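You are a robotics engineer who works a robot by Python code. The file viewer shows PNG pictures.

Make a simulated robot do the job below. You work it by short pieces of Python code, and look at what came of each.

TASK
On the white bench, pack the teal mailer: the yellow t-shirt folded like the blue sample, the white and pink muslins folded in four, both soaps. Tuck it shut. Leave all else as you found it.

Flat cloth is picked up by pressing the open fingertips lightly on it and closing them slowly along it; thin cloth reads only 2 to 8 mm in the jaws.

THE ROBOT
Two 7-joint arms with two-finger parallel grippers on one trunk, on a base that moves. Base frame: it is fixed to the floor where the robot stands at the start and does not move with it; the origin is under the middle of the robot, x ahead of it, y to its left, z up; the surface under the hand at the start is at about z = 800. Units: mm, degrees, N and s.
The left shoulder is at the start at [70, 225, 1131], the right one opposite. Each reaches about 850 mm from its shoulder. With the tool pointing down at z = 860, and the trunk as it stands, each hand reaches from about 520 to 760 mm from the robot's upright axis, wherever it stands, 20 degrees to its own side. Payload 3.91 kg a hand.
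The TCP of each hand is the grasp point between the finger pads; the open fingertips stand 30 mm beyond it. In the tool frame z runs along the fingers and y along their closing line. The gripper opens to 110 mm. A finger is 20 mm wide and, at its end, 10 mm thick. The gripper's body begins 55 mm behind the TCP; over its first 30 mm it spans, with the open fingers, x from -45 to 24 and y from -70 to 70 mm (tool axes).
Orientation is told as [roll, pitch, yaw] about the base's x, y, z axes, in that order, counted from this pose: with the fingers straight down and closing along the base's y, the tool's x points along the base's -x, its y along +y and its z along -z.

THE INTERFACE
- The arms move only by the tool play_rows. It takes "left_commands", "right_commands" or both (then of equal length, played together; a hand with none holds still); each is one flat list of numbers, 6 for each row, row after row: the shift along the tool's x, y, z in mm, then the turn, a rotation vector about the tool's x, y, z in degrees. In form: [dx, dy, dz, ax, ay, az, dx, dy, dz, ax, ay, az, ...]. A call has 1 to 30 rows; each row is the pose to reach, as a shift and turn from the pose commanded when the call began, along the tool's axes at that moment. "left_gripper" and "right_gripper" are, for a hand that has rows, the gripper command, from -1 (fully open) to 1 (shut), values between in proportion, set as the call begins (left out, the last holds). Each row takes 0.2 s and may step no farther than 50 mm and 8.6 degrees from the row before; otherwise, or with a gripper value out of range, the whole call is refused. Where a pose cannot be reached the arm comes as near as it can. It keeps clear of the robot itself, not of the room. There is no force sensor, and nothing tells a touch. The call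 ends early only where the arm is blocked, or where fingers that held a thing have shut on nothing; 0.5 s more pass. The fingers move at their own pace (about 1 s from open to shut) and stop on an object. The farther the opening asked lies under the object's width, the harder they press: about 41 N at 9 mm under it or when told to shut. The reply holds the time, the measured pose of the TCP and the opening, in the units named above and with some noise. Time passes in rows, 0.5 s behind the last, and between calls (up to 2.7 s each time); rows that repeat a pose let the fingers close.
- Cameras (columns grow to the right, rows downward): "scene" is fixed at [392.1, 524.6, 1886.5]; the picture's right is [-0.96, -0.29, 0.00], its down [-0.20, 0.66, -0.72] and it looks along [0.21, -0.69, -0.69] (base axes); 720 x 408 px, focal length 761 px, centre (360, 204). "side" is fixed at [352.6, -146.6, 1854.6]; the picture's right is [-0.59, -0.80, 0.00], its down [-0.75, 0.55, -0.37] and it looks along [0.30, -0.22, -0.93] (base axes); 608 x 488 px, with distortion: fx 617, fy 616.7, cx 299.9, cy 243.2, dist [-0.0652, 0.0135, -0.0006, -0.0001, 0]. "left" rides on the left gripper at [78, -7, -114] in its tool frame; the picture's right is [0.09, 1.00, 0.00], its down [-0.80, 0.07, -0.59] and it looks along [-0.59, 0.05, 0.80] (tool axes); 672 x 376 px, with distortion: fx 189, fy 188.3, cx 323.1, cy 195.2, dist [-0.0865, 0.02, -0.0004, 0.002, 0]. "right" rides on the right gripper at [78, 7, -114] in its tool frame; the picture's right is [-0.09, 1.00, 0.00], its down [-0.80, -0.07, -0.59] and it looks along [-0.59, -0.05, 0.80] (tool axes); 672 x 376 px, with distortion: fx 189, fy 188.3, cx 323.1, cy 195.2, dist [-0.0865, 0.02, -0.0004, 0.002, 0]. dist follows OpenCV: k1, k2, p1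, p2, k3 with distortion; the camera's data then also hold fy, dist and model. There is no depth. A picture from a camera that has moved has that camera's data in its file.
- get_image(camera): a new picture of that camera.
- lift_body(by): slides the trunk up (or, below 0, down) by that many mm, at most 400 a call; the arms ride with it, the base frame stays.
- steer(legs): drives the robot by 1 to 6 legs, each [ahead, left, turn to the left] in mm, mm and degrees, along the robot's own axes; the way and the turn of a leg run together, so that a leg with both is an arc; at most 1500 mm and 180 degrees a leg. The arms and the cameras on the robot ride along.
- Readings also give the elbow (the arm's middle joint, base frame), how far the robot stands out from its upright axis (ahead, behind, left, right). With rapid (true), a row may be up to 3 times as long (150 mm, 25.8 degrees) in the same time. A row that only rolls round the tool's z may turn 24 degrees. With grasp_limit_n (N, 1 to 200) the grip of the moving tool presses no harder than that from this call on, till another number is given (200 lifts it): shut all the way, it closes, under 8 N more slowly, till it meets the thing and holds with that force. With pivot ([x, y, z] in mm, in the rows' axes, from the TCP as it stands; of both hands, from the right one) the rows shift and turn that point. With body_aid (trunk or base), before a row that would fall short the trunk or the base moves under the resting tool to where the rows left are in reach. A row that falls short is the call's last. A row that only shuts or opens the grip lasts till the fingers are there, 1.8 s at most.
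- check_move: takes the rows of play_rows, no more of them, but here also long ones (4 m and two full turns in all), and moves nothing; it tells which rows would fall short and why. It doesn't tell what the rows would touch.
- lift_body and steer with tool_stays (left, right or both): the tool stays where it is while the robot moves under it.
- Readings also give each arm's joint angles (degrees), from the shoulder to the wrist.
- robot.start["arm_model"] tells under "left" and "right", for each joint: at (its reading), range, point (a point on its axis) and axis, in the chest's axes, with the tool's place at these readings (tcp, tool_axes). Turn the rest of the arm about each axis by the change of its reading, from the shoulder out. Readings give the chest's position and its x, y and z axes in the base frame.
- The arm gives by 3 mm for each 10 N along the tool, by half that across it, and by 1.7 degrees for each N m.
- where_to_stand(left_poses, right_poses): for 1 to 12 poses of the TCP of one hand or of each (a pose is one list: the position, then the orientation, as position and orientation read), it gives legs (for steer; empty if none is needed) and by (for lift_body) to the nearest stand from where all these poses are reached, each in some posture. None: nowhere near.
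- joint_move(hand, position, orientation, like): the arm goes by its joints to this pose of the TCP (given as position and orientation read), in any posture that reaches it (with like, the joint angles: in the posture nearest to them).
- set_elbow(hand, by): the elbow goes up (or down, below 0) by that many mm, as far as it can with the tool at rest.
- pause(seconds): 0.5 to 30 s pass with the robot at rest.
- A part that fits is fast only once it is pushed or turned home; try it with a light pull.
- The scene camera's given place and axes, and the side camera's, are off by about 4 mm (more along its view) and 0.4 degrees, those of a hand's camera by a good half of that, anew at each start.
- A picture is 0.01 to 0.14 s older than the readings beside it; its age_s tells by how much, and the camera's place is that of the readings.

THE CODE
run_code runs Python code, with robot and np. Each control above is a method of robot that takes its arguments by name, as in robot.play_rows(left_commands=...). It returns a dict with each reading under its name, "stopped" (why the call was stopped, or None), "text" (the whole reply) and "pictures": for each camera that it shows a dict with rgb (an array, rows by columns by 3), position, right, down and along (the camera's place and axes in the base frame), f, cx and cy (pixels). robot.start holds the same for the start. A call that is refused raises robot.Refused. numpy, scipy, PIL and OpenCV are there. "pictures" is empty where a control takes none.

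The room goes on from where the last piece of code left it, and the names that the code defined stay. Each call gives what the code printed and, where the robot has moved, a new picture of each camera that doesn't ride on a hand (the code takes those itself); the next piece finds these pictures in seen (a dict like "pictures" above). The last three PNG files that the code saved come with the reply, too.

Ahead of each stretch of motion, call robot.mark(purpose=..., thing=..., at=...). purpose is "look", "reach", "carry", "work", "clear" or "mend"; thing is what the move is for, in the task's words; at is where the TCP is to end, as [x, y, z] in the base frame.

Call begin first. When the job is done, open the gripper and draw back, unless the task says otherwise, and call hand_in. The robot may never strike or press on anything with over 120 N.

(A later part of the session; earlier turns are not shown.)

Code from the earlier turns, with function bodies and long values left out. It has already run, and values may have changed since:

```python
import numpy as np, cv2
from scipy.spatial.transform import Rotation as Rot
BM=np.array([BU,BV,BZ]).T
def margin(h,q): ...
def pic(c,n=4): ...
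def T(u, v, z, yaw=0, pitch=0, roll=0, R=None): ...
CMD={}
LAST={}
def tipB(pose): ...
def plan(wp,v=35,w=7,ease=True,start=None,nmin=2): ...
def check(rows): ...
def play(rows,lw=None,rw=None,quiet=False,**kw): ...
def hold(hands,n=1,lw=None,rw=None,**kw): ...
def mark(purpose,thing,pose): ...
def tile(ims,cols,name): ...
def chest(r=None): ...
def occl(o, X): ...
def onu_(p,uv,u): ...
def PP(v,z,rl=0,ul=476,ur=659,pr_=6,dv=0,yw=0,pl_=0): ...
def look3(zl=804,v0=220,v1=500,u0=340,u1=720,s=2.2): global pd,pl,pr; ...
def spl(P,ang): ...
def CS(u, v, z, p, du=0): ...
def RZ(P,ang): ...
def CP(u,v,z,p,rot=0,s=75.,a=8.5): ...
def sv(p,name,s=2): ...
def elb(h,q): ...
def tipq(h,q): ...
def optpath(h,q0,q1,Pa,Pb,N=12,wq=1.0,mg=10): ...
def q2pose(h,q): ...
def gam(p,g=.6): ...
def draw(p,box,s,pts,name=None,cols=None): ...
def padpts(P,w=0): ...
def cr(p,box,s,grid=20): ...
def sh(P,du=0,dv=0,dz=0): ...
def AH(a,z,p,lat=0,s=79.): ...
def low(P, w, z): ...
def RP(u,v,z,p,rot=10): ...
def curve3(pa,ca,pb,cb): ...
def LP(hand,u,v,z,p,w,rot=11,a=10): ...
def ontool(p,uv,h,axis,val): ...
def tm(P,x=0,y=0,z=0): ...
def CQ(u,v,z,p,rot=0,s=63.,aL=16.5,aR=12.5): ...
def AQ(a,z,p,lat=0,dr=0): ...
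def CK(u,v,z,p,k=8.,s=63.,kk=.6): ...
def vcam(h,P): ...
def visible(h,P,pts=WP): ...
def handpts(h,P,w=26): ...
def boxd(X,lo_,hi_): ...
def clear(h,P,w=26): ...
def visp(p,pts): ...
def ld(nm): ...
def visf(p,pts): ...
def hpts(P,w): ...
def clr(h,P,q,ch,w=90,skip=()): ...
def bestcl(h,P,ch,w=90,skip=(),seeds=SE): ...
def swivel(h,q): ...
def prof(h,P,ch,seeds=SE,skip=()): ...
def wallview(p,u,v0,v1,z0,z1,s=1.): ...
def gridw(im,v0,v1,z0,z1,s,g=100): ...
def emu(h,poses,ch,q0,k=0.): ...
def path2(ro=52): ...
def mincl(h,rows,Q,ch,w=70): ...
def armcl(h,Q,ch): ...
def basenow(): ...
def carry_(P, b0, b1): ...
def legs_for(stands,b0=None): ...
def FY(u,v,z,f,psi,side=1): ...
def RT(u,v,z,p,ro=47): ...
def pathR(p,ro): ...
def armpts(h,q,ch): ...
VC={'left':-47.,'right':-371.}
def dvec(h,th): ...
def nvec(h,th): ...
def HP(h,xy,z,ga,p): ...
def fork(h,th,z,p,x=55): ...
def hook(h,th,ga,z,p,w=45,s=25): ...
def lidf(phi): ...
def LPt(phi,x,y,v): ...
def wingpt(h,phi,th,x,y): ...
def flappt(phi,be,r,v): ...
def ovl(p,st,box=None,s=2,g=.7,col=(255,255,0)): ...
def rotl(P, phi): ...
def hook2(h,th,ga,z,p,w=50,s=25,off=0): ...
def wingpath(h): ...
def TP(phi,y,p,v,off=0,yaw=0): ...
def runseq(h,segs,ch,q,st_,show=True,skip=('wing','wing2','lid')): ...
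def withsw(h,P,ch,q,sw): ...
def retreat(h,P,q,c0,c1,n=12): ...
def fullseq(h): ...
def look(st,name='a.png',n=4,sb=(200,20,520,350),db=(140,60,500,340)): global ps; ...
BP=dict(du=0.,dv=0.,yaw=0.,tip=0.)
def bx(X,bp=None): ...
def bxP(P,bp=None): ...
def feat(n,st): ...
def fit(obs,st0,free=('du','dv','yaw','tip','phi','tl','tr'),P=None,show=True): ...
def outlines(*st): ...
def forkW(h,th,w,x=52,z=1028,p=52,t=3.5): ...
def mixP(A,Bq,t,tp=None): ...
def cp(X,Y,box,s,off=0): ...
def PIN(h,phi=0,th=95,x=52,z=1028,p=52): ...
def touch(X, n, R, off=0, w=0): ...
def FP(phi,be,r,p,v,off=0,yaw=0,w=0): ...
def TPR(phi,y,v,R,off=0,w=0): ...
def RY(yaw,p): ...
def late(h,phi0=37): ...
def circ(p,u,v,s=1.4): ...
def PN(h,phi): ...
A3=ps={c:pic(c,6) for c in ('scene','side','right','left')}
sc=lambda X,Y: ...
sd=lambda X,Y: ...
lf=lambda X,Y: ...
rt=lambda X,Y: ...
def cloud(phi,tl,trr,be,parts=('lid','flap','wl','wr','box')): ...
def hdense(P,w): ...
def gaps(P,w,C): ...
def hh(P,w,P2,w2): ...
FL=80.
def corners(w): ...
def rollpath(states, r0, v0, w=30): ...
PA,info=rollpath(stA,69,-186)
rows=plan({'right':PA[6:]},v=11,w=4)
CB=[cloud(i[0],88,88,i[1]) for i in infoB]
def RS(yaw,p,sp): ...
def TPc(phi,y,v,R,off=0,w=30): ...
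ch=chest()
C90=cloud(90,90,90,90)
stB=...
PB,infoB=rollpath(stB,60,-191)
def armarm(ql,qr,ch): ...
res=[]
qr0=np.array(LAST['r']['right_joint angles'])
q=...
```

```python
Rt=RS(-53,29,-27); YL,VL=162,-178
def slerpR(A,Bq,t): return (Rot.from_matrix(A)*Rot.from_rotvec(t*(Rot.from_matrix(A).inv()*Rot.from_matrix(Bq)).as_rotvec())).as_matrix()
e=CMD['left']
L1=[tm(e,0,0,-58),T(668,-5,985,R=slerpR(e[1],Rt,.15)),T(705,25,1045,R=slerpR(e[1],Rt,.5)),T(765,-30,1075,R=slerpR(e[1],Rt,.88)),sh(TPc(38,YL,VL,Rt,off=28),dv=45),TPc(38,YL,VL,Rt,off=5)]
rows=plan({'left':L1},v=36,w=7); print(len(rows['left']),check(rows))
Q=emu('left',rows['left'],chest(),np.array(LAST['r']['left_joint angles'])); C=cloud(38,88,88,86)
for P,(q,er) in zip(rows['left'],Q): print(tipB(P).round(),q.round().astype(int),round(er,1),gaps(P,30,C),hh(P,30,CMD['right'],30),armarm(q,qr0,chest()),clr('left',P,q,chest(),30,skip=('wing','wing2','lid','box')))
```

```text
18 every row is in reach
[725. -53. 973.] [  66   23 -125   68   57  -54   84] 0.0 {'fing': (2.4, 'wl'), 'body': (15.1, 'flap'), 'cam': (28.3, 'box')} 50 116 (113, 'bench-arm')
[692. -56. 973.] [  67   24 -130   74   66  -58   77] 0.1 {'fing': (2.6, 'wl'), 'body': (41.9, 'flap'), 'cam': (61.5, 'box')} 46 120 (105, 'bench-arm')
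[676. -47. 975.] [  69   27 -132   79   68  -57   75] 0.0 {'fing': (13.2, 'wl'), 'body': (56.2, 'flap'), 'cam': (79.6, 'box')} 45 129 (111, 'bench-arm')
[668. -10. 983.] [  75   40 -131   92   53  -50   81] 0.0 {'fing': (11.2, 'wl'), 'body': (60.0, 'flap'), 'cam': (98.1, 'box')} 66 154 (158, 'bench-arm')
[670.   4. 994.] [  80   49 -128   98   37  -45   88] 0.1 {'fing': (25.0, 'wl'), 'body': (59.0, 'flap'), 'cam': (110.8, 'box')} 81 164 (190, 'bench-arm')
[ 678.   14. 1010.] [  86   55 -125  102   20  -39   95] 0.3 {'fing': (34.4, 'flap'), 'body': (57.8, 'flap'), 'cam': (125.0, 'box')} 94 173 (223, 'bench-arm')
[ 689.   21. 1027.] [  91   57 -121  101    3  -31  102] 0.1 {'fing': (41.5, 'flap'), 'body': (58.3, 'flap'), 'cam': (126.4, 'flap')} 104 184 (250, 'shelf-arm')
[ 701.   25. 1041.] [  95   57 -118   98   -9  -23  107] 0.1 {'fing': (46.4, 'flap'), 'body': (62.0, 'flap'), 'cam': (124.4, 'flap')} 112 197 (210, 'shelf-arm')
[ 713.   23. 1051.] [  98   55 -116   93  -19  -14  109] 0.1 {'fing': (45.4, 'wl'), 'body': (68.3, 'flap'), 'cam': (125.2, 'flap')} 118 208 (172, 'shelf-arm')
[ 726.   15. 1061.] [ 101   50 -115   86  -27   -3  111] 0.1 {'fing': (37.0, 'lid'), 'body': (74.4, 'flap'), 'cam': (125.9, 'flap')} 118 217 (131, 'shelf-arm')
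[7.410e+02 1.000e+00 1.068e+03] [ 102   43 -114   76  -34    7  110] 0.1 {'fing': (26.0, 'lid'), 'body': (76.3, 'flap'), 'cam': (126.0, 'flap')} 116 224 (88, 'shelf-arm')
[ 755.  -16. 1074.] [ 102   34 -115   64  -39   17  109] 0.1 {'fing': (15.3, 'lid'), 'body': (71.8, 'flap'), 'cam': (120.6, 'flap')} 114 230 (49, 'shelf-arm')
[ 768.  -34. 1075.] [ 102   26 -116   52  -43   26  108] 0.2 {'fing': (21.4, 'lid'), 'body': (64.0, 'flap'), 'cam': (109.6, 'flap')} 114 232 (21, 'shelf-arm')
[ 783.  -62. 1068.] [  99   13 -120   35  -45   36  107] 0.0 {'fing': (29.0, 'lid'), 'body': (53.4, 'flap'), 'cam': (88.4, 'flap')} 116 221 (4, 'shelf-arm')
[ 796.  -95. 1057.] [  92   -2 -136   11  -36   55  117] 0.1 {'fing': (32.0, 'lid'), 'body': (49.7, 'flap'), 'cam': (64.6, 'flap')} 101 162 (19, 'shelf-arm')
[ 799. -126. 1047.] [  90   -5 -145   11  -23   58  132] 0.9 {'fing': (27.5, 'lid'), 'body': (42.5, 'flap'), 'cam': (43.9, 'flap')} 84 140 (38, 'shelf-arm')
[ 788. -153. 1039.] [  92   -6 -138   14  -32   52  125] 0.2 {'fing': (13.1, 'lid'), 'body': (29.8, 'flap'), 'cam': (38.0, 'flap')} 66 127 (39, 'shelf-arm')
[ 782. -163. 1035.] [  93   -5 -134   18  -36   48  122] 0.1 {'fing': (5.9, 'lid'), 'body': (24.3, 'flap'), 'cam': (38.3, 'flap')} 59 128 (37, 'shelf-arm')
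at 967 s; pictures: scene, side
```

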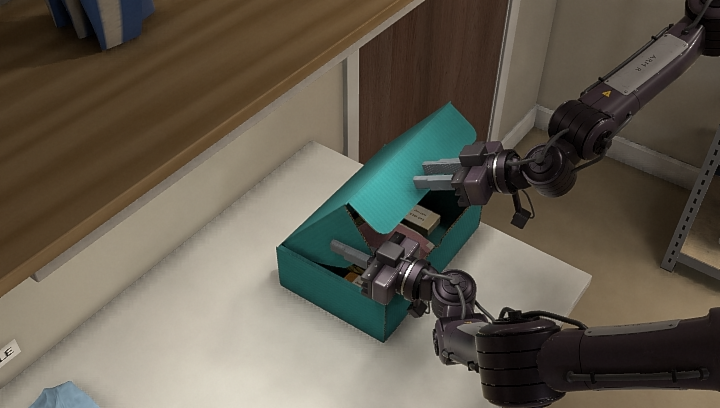

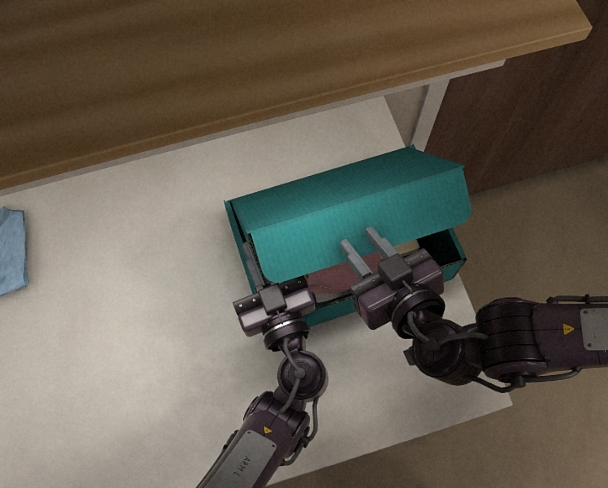

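```python
Rt=RS(-52,32,-25); YL,VL=176,-168; WL=14
pc=TPc(38,YL,VL,Rt,off=4,w=WL)
L1=[tm(e,0,0,-58),T(672,-5,980,R=slerpR(e[1],Rt,.15)),T(715,28,1005,R=slerpR(e[1],Rt,.5)),T(765,5,1030,R=slerpR(e[1],Rt,.85)),TPc(38,YL-6,VL+85,slerpR(e[1],Rt,.96),off=15,w=WL),pc]
rows=plan({'left':L1},v=36,w=7); print(len(rows['left']),check(rows))
Q=emu('left',rows['left'],chest(),np.array(LAST['r']['left_joint angles'])); C=cloud(38,88,88,86)
for P,(q,er) in zip(rows['left'],Q): print(tipB(P).round().astype(int),q.round().astype(int),round(er,1),gaps(P,WL,C),hh(P,WL,CMD['right'],30),armarm(q,qr0,chest()),clr('left',P,q,chest(),30,skip=('wing','wing2','lid','box')))
```

```text
18 every row is in reach
[724 -53 973] [  66   23 -126   68   57  -54   84] 0.0 {'fing': (1.7, 'wl'), 'body': (15.3, 'flap'), 'cam': (28.8, 'box')} 50 116 (113, 'bench-arm')
[691 -56 973] [  67   24 -130   74   66  -58   77] 0.1 {'fing': (3.8, 'wl'), 'body': (42.7, 'flap'), 'cam': (62.3, 'box')} 46 120 (105, 'bench-arm')
[677 -47 974] [  68   27 -132   79   67  -57   76] 0.0 {'fing': (5.4, 'wl'), 'body': (54.9, 'flap'), 'cam': (78.1, 'box')} 46 129 (111, 'bench-arm')
[672  -9 979] [  75   40 -131   91   53  -49   82] 0.0 {'fing': (20.0, 'wl'), 'body': (56.4, 'flap'), 'cam': (93.6, 'box')} 69 156 (154, 'bench-arm')
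[675   6 984] [  79   47 -129   96   38  -43   89] 0.1 {'fing': (34.0, 'wl'), 'body': (52.8, 'flap'), 'cam': (104.2, 'box')} 85 169 (180, 'bench-arm')
[685  17 990] [  84   52 -126   97   23  -36   95] 0.1 {'fing': (42.6, 'wl'), 'body': (45.8, 'flap'), 'cam': (112.5, 'box')} 101 180 (203, 'bench-arm')
[699  24 997] [  88   54 -123   96    9  -28  101] 0.1 {'fing': (50.8, 'wl'), 'body': (40.4, 'flap'), 'cam': (121.7, 'box')} 114 193 (224, 'bench-arm')
[ 713   28 1004] [  91   54 -122   92   -1  -20  105] 0.1 {'fing': (55.1, 'wl'), 'body': (39.9, 'flap'), 'cam': (120.4, 'flap')} 123 205 (235, 'shelf-arm')
[ 726   27 1010] [  94   51 -120   87  -10  -11  108] 0.1 {'fing': (55.4, 'wl'), 'body': (42.0, 'flap'), 'cam': (115.3, 'flap')} 130 218 (197, 'shelf-arm')
[ 740   23 1016] [  96   47 -119   79  -18    0  109] 0.1 {'fing': (51.8, 'wl'), 'body': (45.1, 'flap'), 'cam': (112.3, 'flap')} 137 230 (154, 'shelf-arm')
[ 753   16 1022] [  98   41 -119   70  -25   11  109] 0.1 {'fing': (45.0, 'lid'), 'body': (44.6, 'flap'), 'cam': (112.3, 'flap')} 142 241 (115, 'shelf-arm')
[ 764    7 1029] [  98   35 -120   61  -29   20  108] 0.1 {'fing': (37.3, 'lid'), 'body': (42.1, 'flap'), 'cam': (110.8, 'flap')} 143 248 (83, 'shelf-arm')
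[ 771  -13 1038] [  99   29 -120   54  -33   26  109] 0.1 {'fing': (21.2, 'lid'), 'body': (39.5, 'flap'), 'cam': (99.5, 'flap')} 132 239 (58, 'shelf-arm')
[ 777  -50 1048] [  99   21 -121   47  -36   30  111] 0.1 {'fing': (13.4, 'lid'), 'body': (33.3, 'flap'), 'cam': (79.9, 'flap')} 112 219 (37, 'shelf-arm')
[ 778  -85 1051] [  99   15 -121   42  -38   33  112] 0.1 {'fing': (15.7, 'lid'), 'body': (30.7, 'flap'), 'cam': (66.5, 'flap')} 91 197 (29, 'shelf-arm')
[ 776 -118 1050] [  98   11 -121   39  -39   34  114] 0.1 {'fing': (13.0, 'lid'), 'body': (30.6, 'flap'), 'cam': (53.2, 'flap')} 73 177 (26, 'shelf-arm')
[ 771 -149 1049] [  98    7 -121   38  -40   34  116] 0.0 {'fing': (7.9, 'lid'), 'body': (27.9, 'flap'), 'cam': (50.7, 'flap')} 63 157 (27, 'shelf-arm')
[ 768 -161 1048] [  98    6 -121   38  -40   33  116] 0.1 {'fing': (5.1, 'lid'), 'body': (26.1, 'flap'), 'cam': (51.5, 'flap')} 53 150 (28, 'shelf-arm')
at 967 s; pictures: scene, side
```

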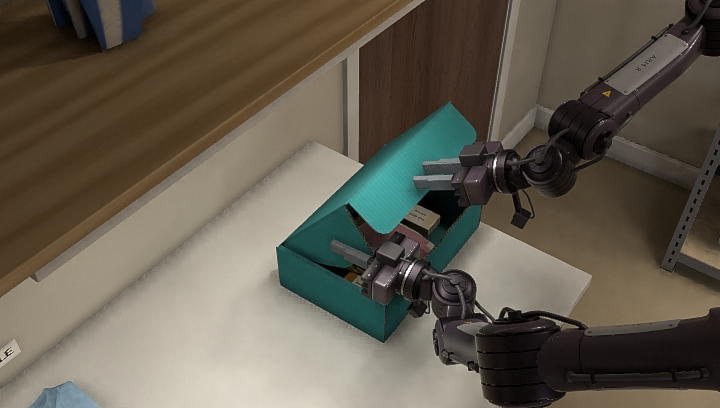

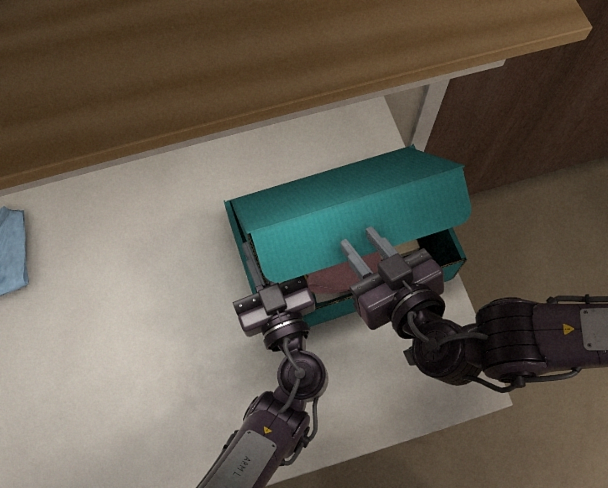

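```python
mark('clear','teal mailer side flaps',CMD['left'])
hold(['left'],1,lw=30)
look((38,88,88,85),sb=(240,20,560,350),db=(160,90,520,370))
```

```text
t 968.1 base [-59.9, -202.0, -19.2] chest z 1305.5
  left tip [739.5 -50.8 974.4] err [-0.3  0.3  1.1] ang 0.2 w 29.6 q [66, 23, -124, 66, 54, -52, 86] el [ 333.  122. 1181.]
  right tip [ 667.6 -190.9 1057.6] err [-2.5  1.5  2.2] ang 0.4 w 29.4 q [89, 25, -110, 98, -18, -57, 122] el [ 363. -540. 1293.]
at 968 s; pictures: scene, side, a.png
```

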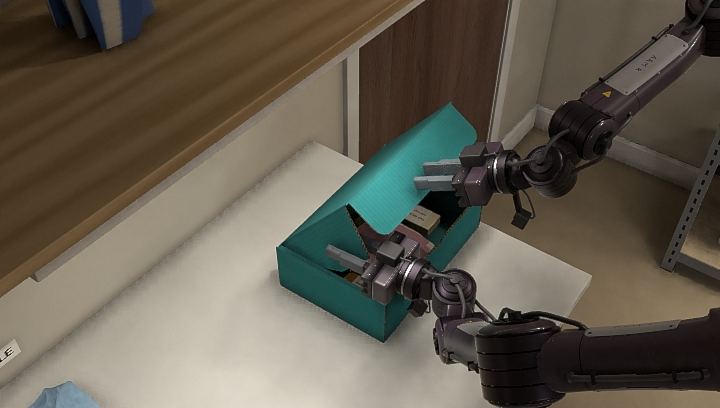

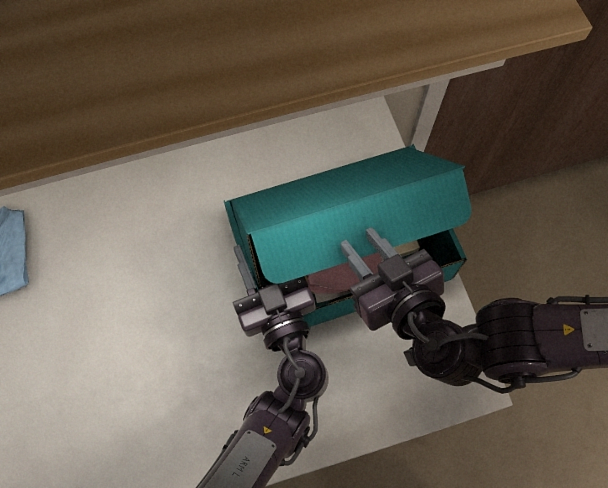

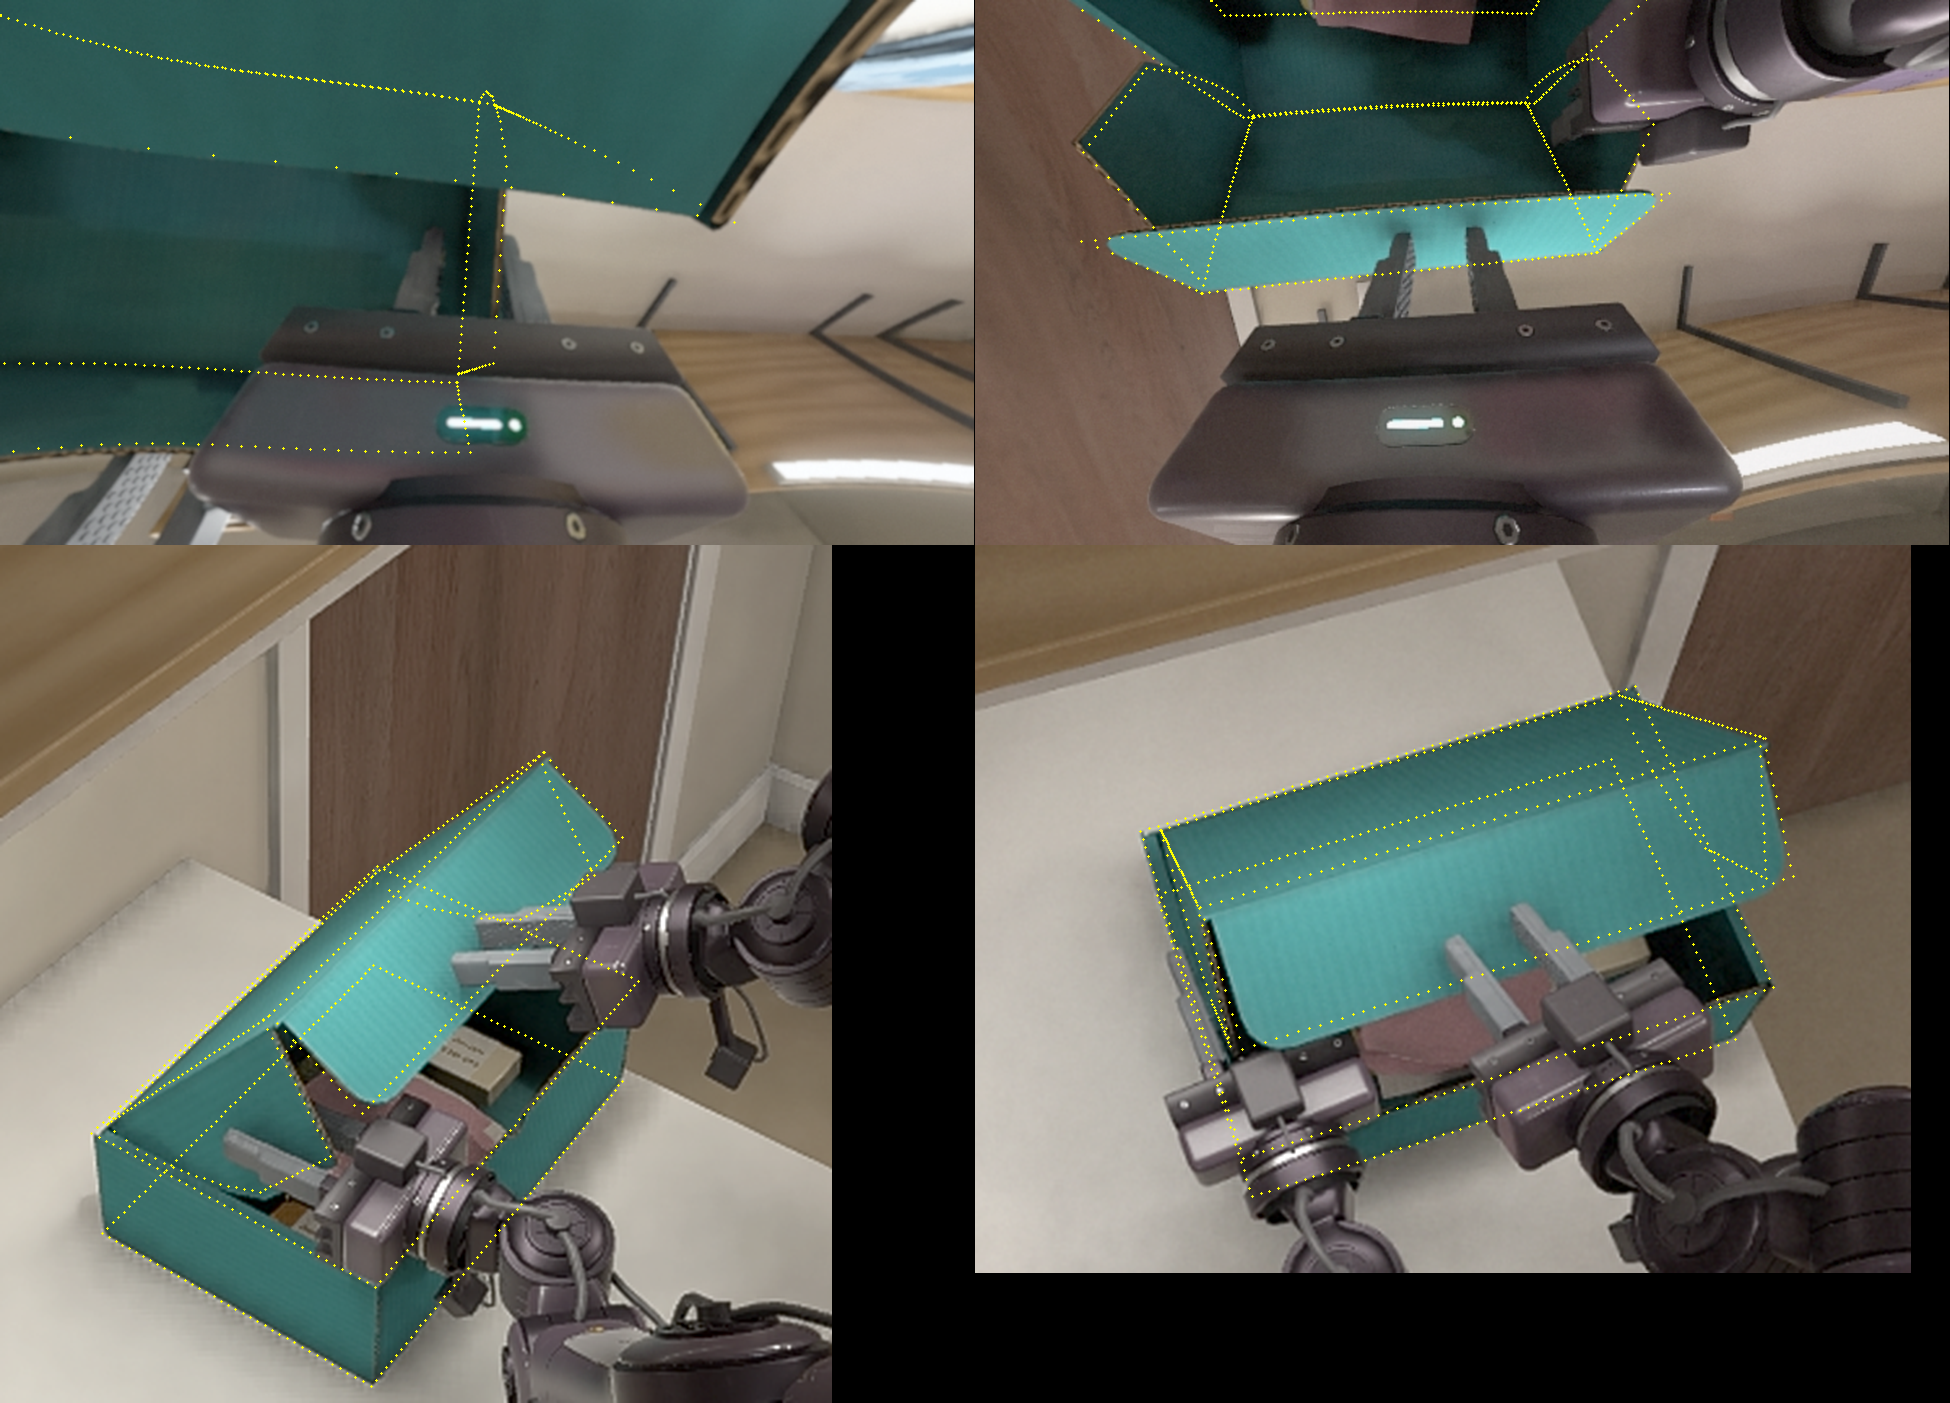

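```python
BP.update(du=-22.3,dv=-1.,yaw=1.35)
Rt=RS(-52,34,-25); YL,VL=176,-170; WL=30
pc=TPc(38.5,YL,VL,Rt,off=3,w=WL)
L1=[tm(e,0,0,-58),T(672,-5,980,R=slerpR(e[1],Rt,.15)),T(715,28,1005,R=slerpR(e[1],Rt,.5)),T(768,8,1030,R=slerpR(e[1],Rt,.85)),TPc(38.5,YL-6,VL+85,slerpR(e[1],Rt,.96),off=14,w=WL),pc]
rows=plan({'left':L1},v=38,w=7.5); print(len(rows['left']),check(rows))
Q=emu('left',rows['left'],chest(),np.array(LAST['r']['left_joint angles'])); C=cloud(38.5,88,88,86)
S_=[(gaps(P,WL,C),hh(P,WL,CMD['right'],30),clr('left',P,q,chest(),30,skip=('wing','wing2','lid','box'))[0]) for P,(q,er) in zip(rows['left'],Q)]
print([(s[0]['fing'][0],s[0]['body'][0],s[0]['cam'][0],s[1],s[2]) for s in S_],Q[-1][0].round())
if min(s[2] for s in S_)>=22 and min(s[0]['body'][0] for s in S_)>12:
    mark('reach','teal mailer lid',pc)
    play(rows)
    look((38.5,88,88,85),sb=(240,20,560,350),db=(160,90,520,370))
```

```text
17 every row is in reach
[(2.7, 13.3, 29.2, 50, 113), (3.0, 42.1, 63.5, 46, 105), (12.4, 53.8, 79.5, 47, 114), (15.6, 55.2, 95.4, 72, 157), (29.4, 51.1, 105.6, 89, 184), (38.1, 43.9, 114.4, 106, 208), (45.9, 40.5, 124.2, 119, 230), (48.8, 41.7, 117.9, 127, 223), (47.6, 44.7, 113.7, 136, 179), (42.5, 47.2, 113.4, 144, 134), (36.1, 44.7, 114.1, 148, 97), (24.4, 41.5, 106.6, 142, 71), (11.8, 33.4, 83.4, 119, 48), (14.8, 28.0, 65.9, 95, 38), (12.2, 27.8, 51.5, 73, 35), (7.1, 25.0, 44.4, 60, 36), (4.7, 22.9, 45.1, 57, 37)] [  97.    9. -121.   41.  -37.   32.  117.]
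t 972.6 base [-59.9, -202.0, -19.2] chest z 1305.6
  left tip [ 769.4 -155.  1044.3] err [-0.5  1.3 -0.4] ang 0.2 w 29.6 q [97, 11, -115, 42, -42, 28, 112] el [ 377.   59. 1332.]
  right tip [ 669.4 -192.2 1055.3] err [-0.7  0.2 -0.1] ang 0.3 w 29.6 q [89, 25, -110, 98, -19, -57, 122] el [ 364. -539. 1295.]
at 973 s; pictures: scene, side, a.png
```

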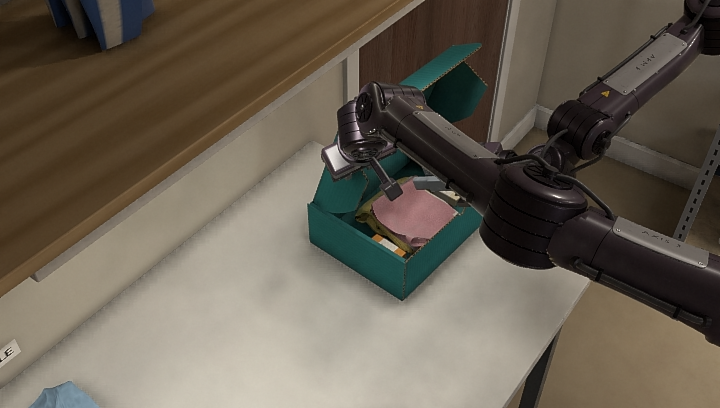

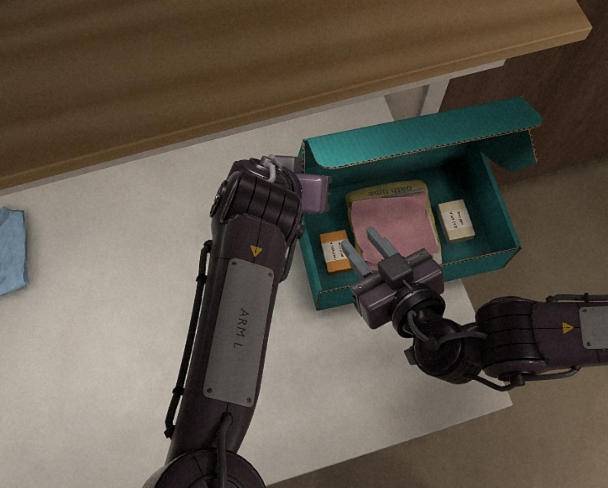

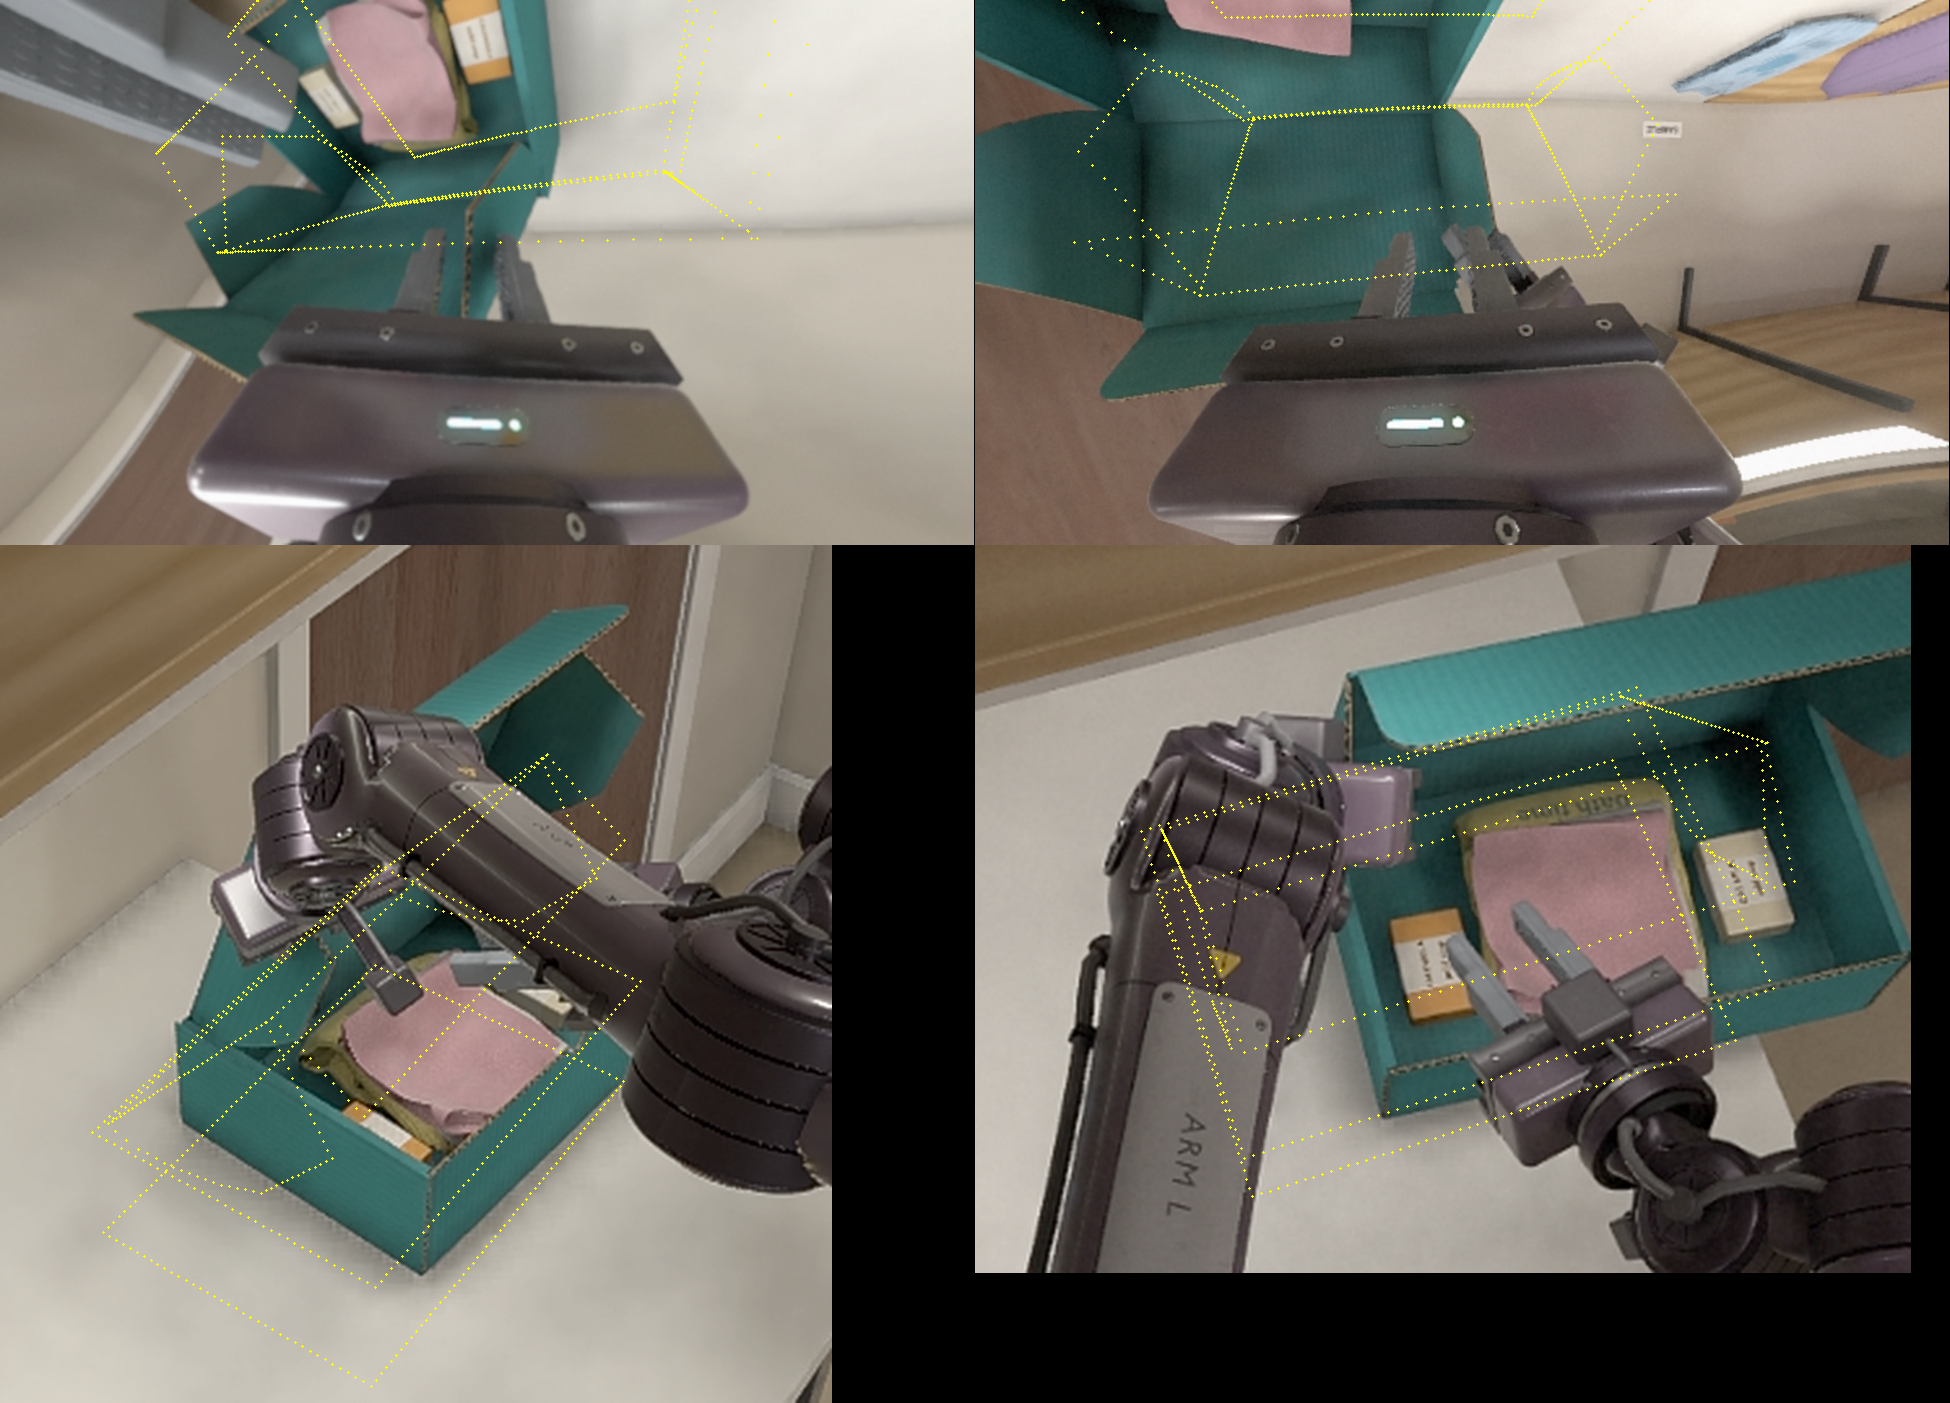

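```python
A5=ps={c:pic(c,6) for c in ('scene','side','right','left')}
tile([cr(gam(ps['scene'],.6),(290,30,510,310),4.3),cr(gam(ps['side'],.6),(280,80,560,325),3.5)],2,'a.png')
tile([cr(gam(ps['left'],.6),(80,0,420,270),2.9),cr(gam(ps['right'],.6),(0,0,420,290),2.35)],2,'b.png')
```

```text
at 973 s; pictures: a.png, b.png
```

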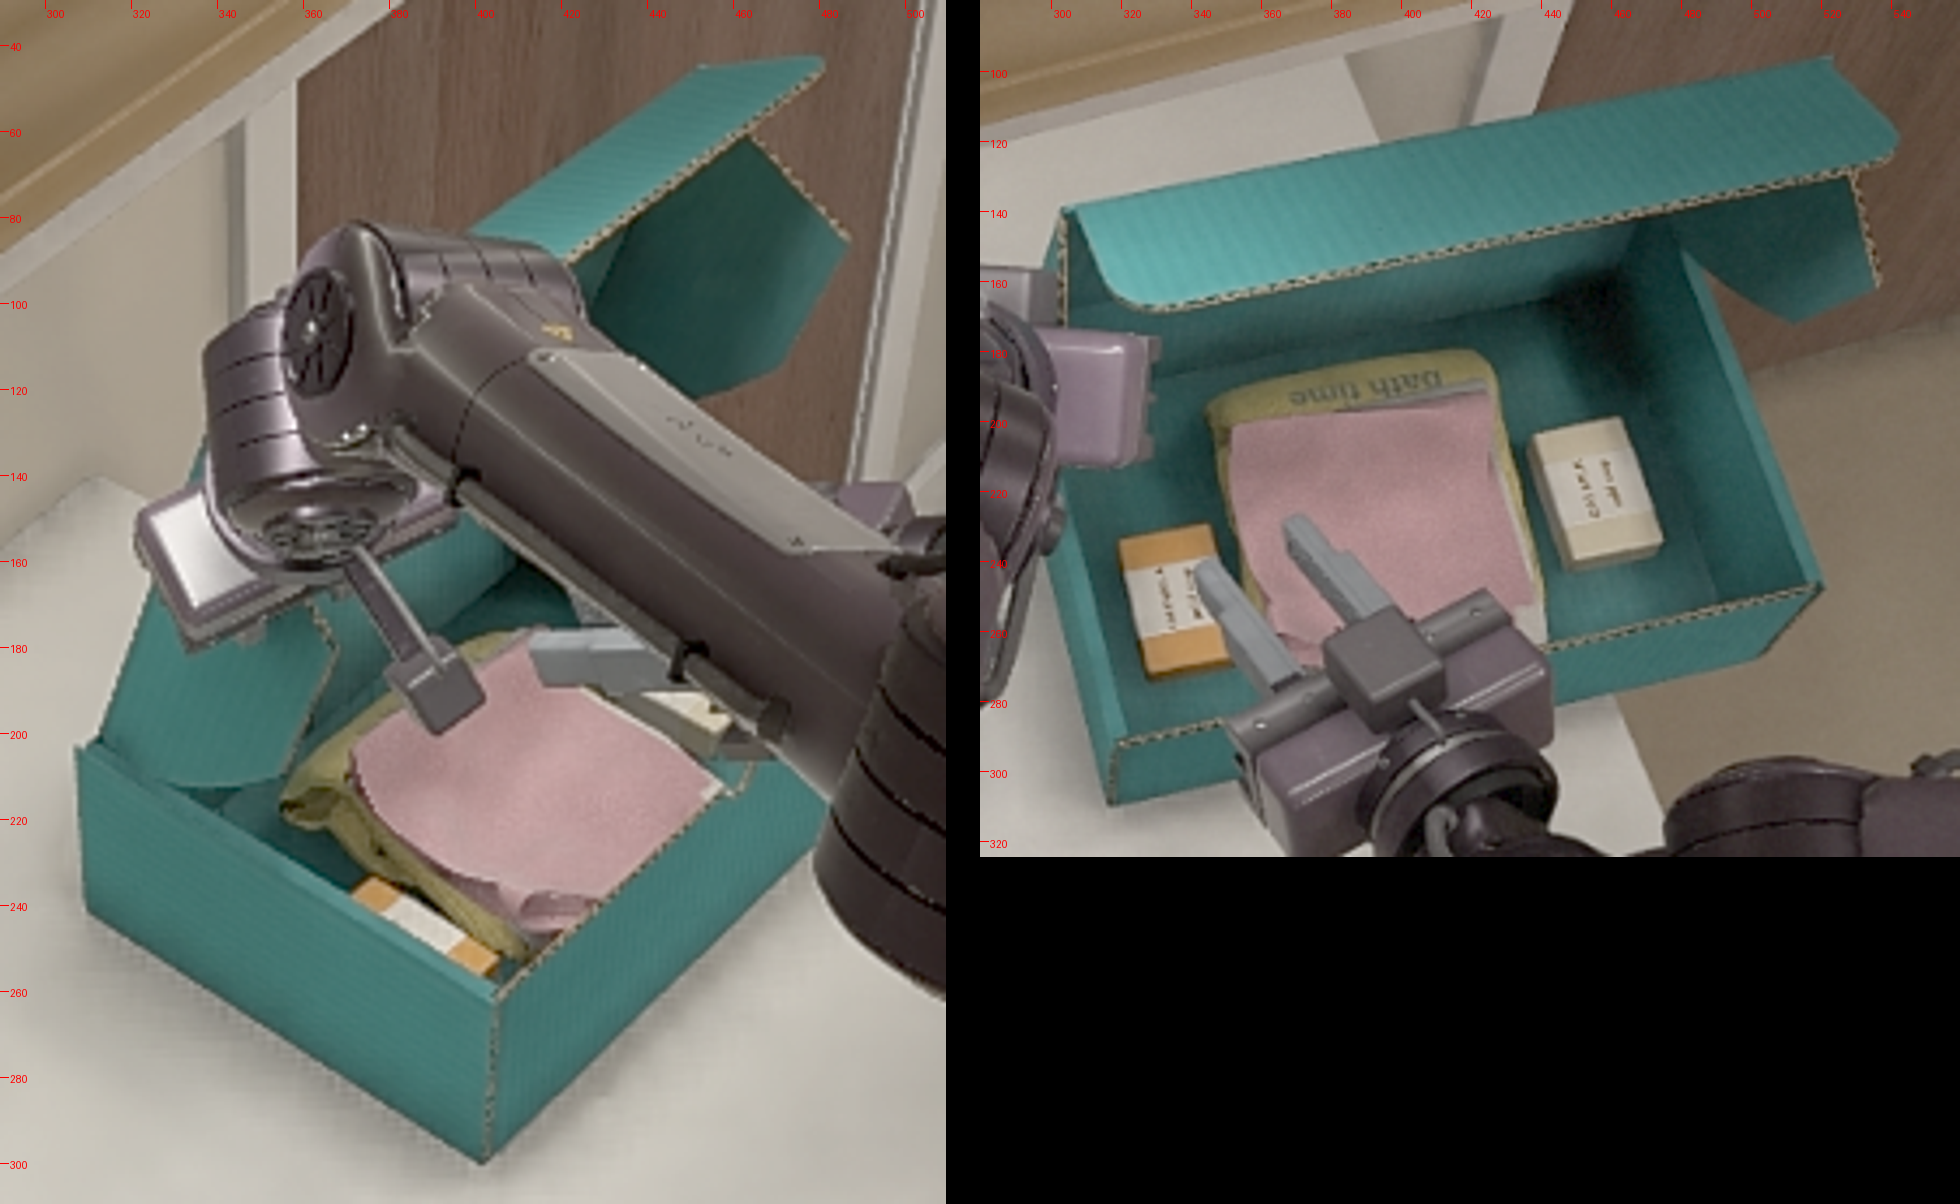

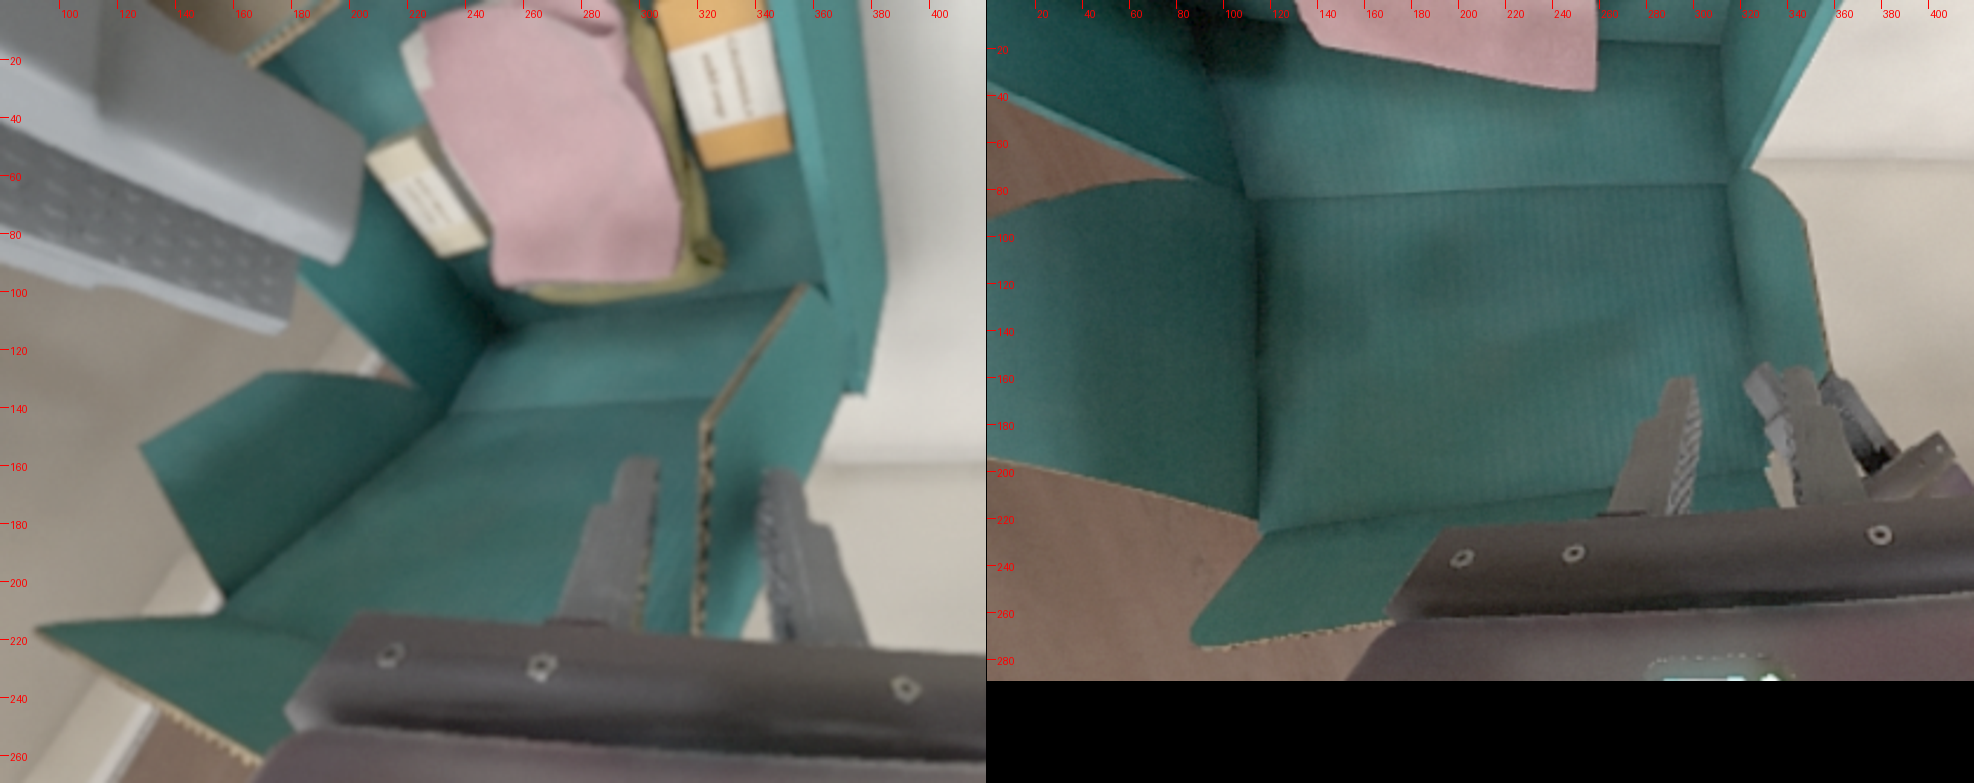

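```python
_feat=feat
def feat(n,st):
    if n[0]=='T': return flappt(st[0],st[3],FL,{'L':VC['left']-22,'R':VC['right']+22}[n[1]])
    return _feat(n,st)
sc=lambda X,Y:cp(X,Y,(290,30),4.3); sd=lambda X,Y:cp(X,Y,(280,80),3.5,980)
lf=lambda X,Y:cp(X,Y,(80,0),2.9); rt=lambda X,Y:cp(X,Y,(0,0),2.35,987)
obs=[('scene','BLt',sc(76,749)),('scene','BLb',sc(86,910)),('scene','FLt',sc(490,1000)),('scene','FLb',sc(485,1163)),('scene','CR',sc(698,65)),('scene','WRt',sc(850,239)),('scene','WRo',sc(783,364)),('scene','WLo',sc(290,768)),('scene','WLt',sc(335,650)),
('side','FRt',sd(1824,586)),('side','FRb',sd(1762,657)),('side','FLt',sd(1113,746)),('side','FLb',sd(1110,806)),('side','CR',sd(1830,57)),('side','CL',sd(1068,206)),('side','WRt',sd(1880,286)),('side','WRo',sd(1795,323)),('side','TL',sd(1150,307)),
('left','WRt',lf(138,446)),('left','WRo',lf(268,372)),('left','WLo',lf(806,285)),('left','WLt',lf(706,420)),('left','BLt',lf(866,395)),('right','WLo',rt(1806,220)),('right','BLt',rt(1751,168)),('right','CR',rt(1262,533))]
BP.update(du=-15,dv=-110,yaw=-2)
d=fit(obs,(15,100,55,50),free=('du','dv','yaw','tip','phi','tl','tr','be')); BP.update({k:d[k] for k in BP})
look((d['phi'],d['tl'],d['tr'],d['be']),sb=(240,20,560,350),db=(220,70,580,350))
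```

```text
{'du': -13.7, 'dv': -108.3, 'yaw': -3.6, 'tip': -0.1, 'phi': 18.3, 'tl': 80.7, 'tr': 79.0, 'be': 43.2}
[('sc', 'BLt', [-0.2, -0.4]), ('sc', 'BLb', [-0.2, 0.8]), ('sc', 'FLt', [1.6, 0.7]), ('sc', 'FLb', [0.2, 1.3]), ('sc', 'CR', [1.2, -0.2]), ('sc', 'WRt', [-0.1, -0.2]), ('sc', 'WRo', [-1.4, -0.3]), ('sc', 'WLo', [-2.0, 0.5]), ('sc', 'WLt', [0.6, -0.3]), ('si', 'FRt', [0.9, 0.7]), ('si', 'FRb', [-0.4, 1.4]), ('si', 'FLt', [0.1, 1.5]), ('si', 'FLb', [-0.8, 1.9]), ('si', 'CR', [0.3, 0.9]), ('si', 'CL', [-0.9, 1.8]), ('si', 'WRt', [-0.2, -0.0]), ('si', 'WRo', [-0.0, -0.5]), ('si', 'TL', [5.2, -0.1]), ('le', 'WRt', [0.6, 1.2]), ('le', 'WRo', [0.5, 1.0]), ('le', 'WLo', [-0.5, 1.2]), ('le', 'WLt', [0.8, 0.3]), ('le', 'BLt', [0.9, 1.1]), ('ri', 'WLo', [-2.9, -1.1]), ('ri', 'BLt', [-3.8, 7.0]), ('ri', 'CR', [-0.6, -0.6])]
at 973 s; pictures: a.png
```

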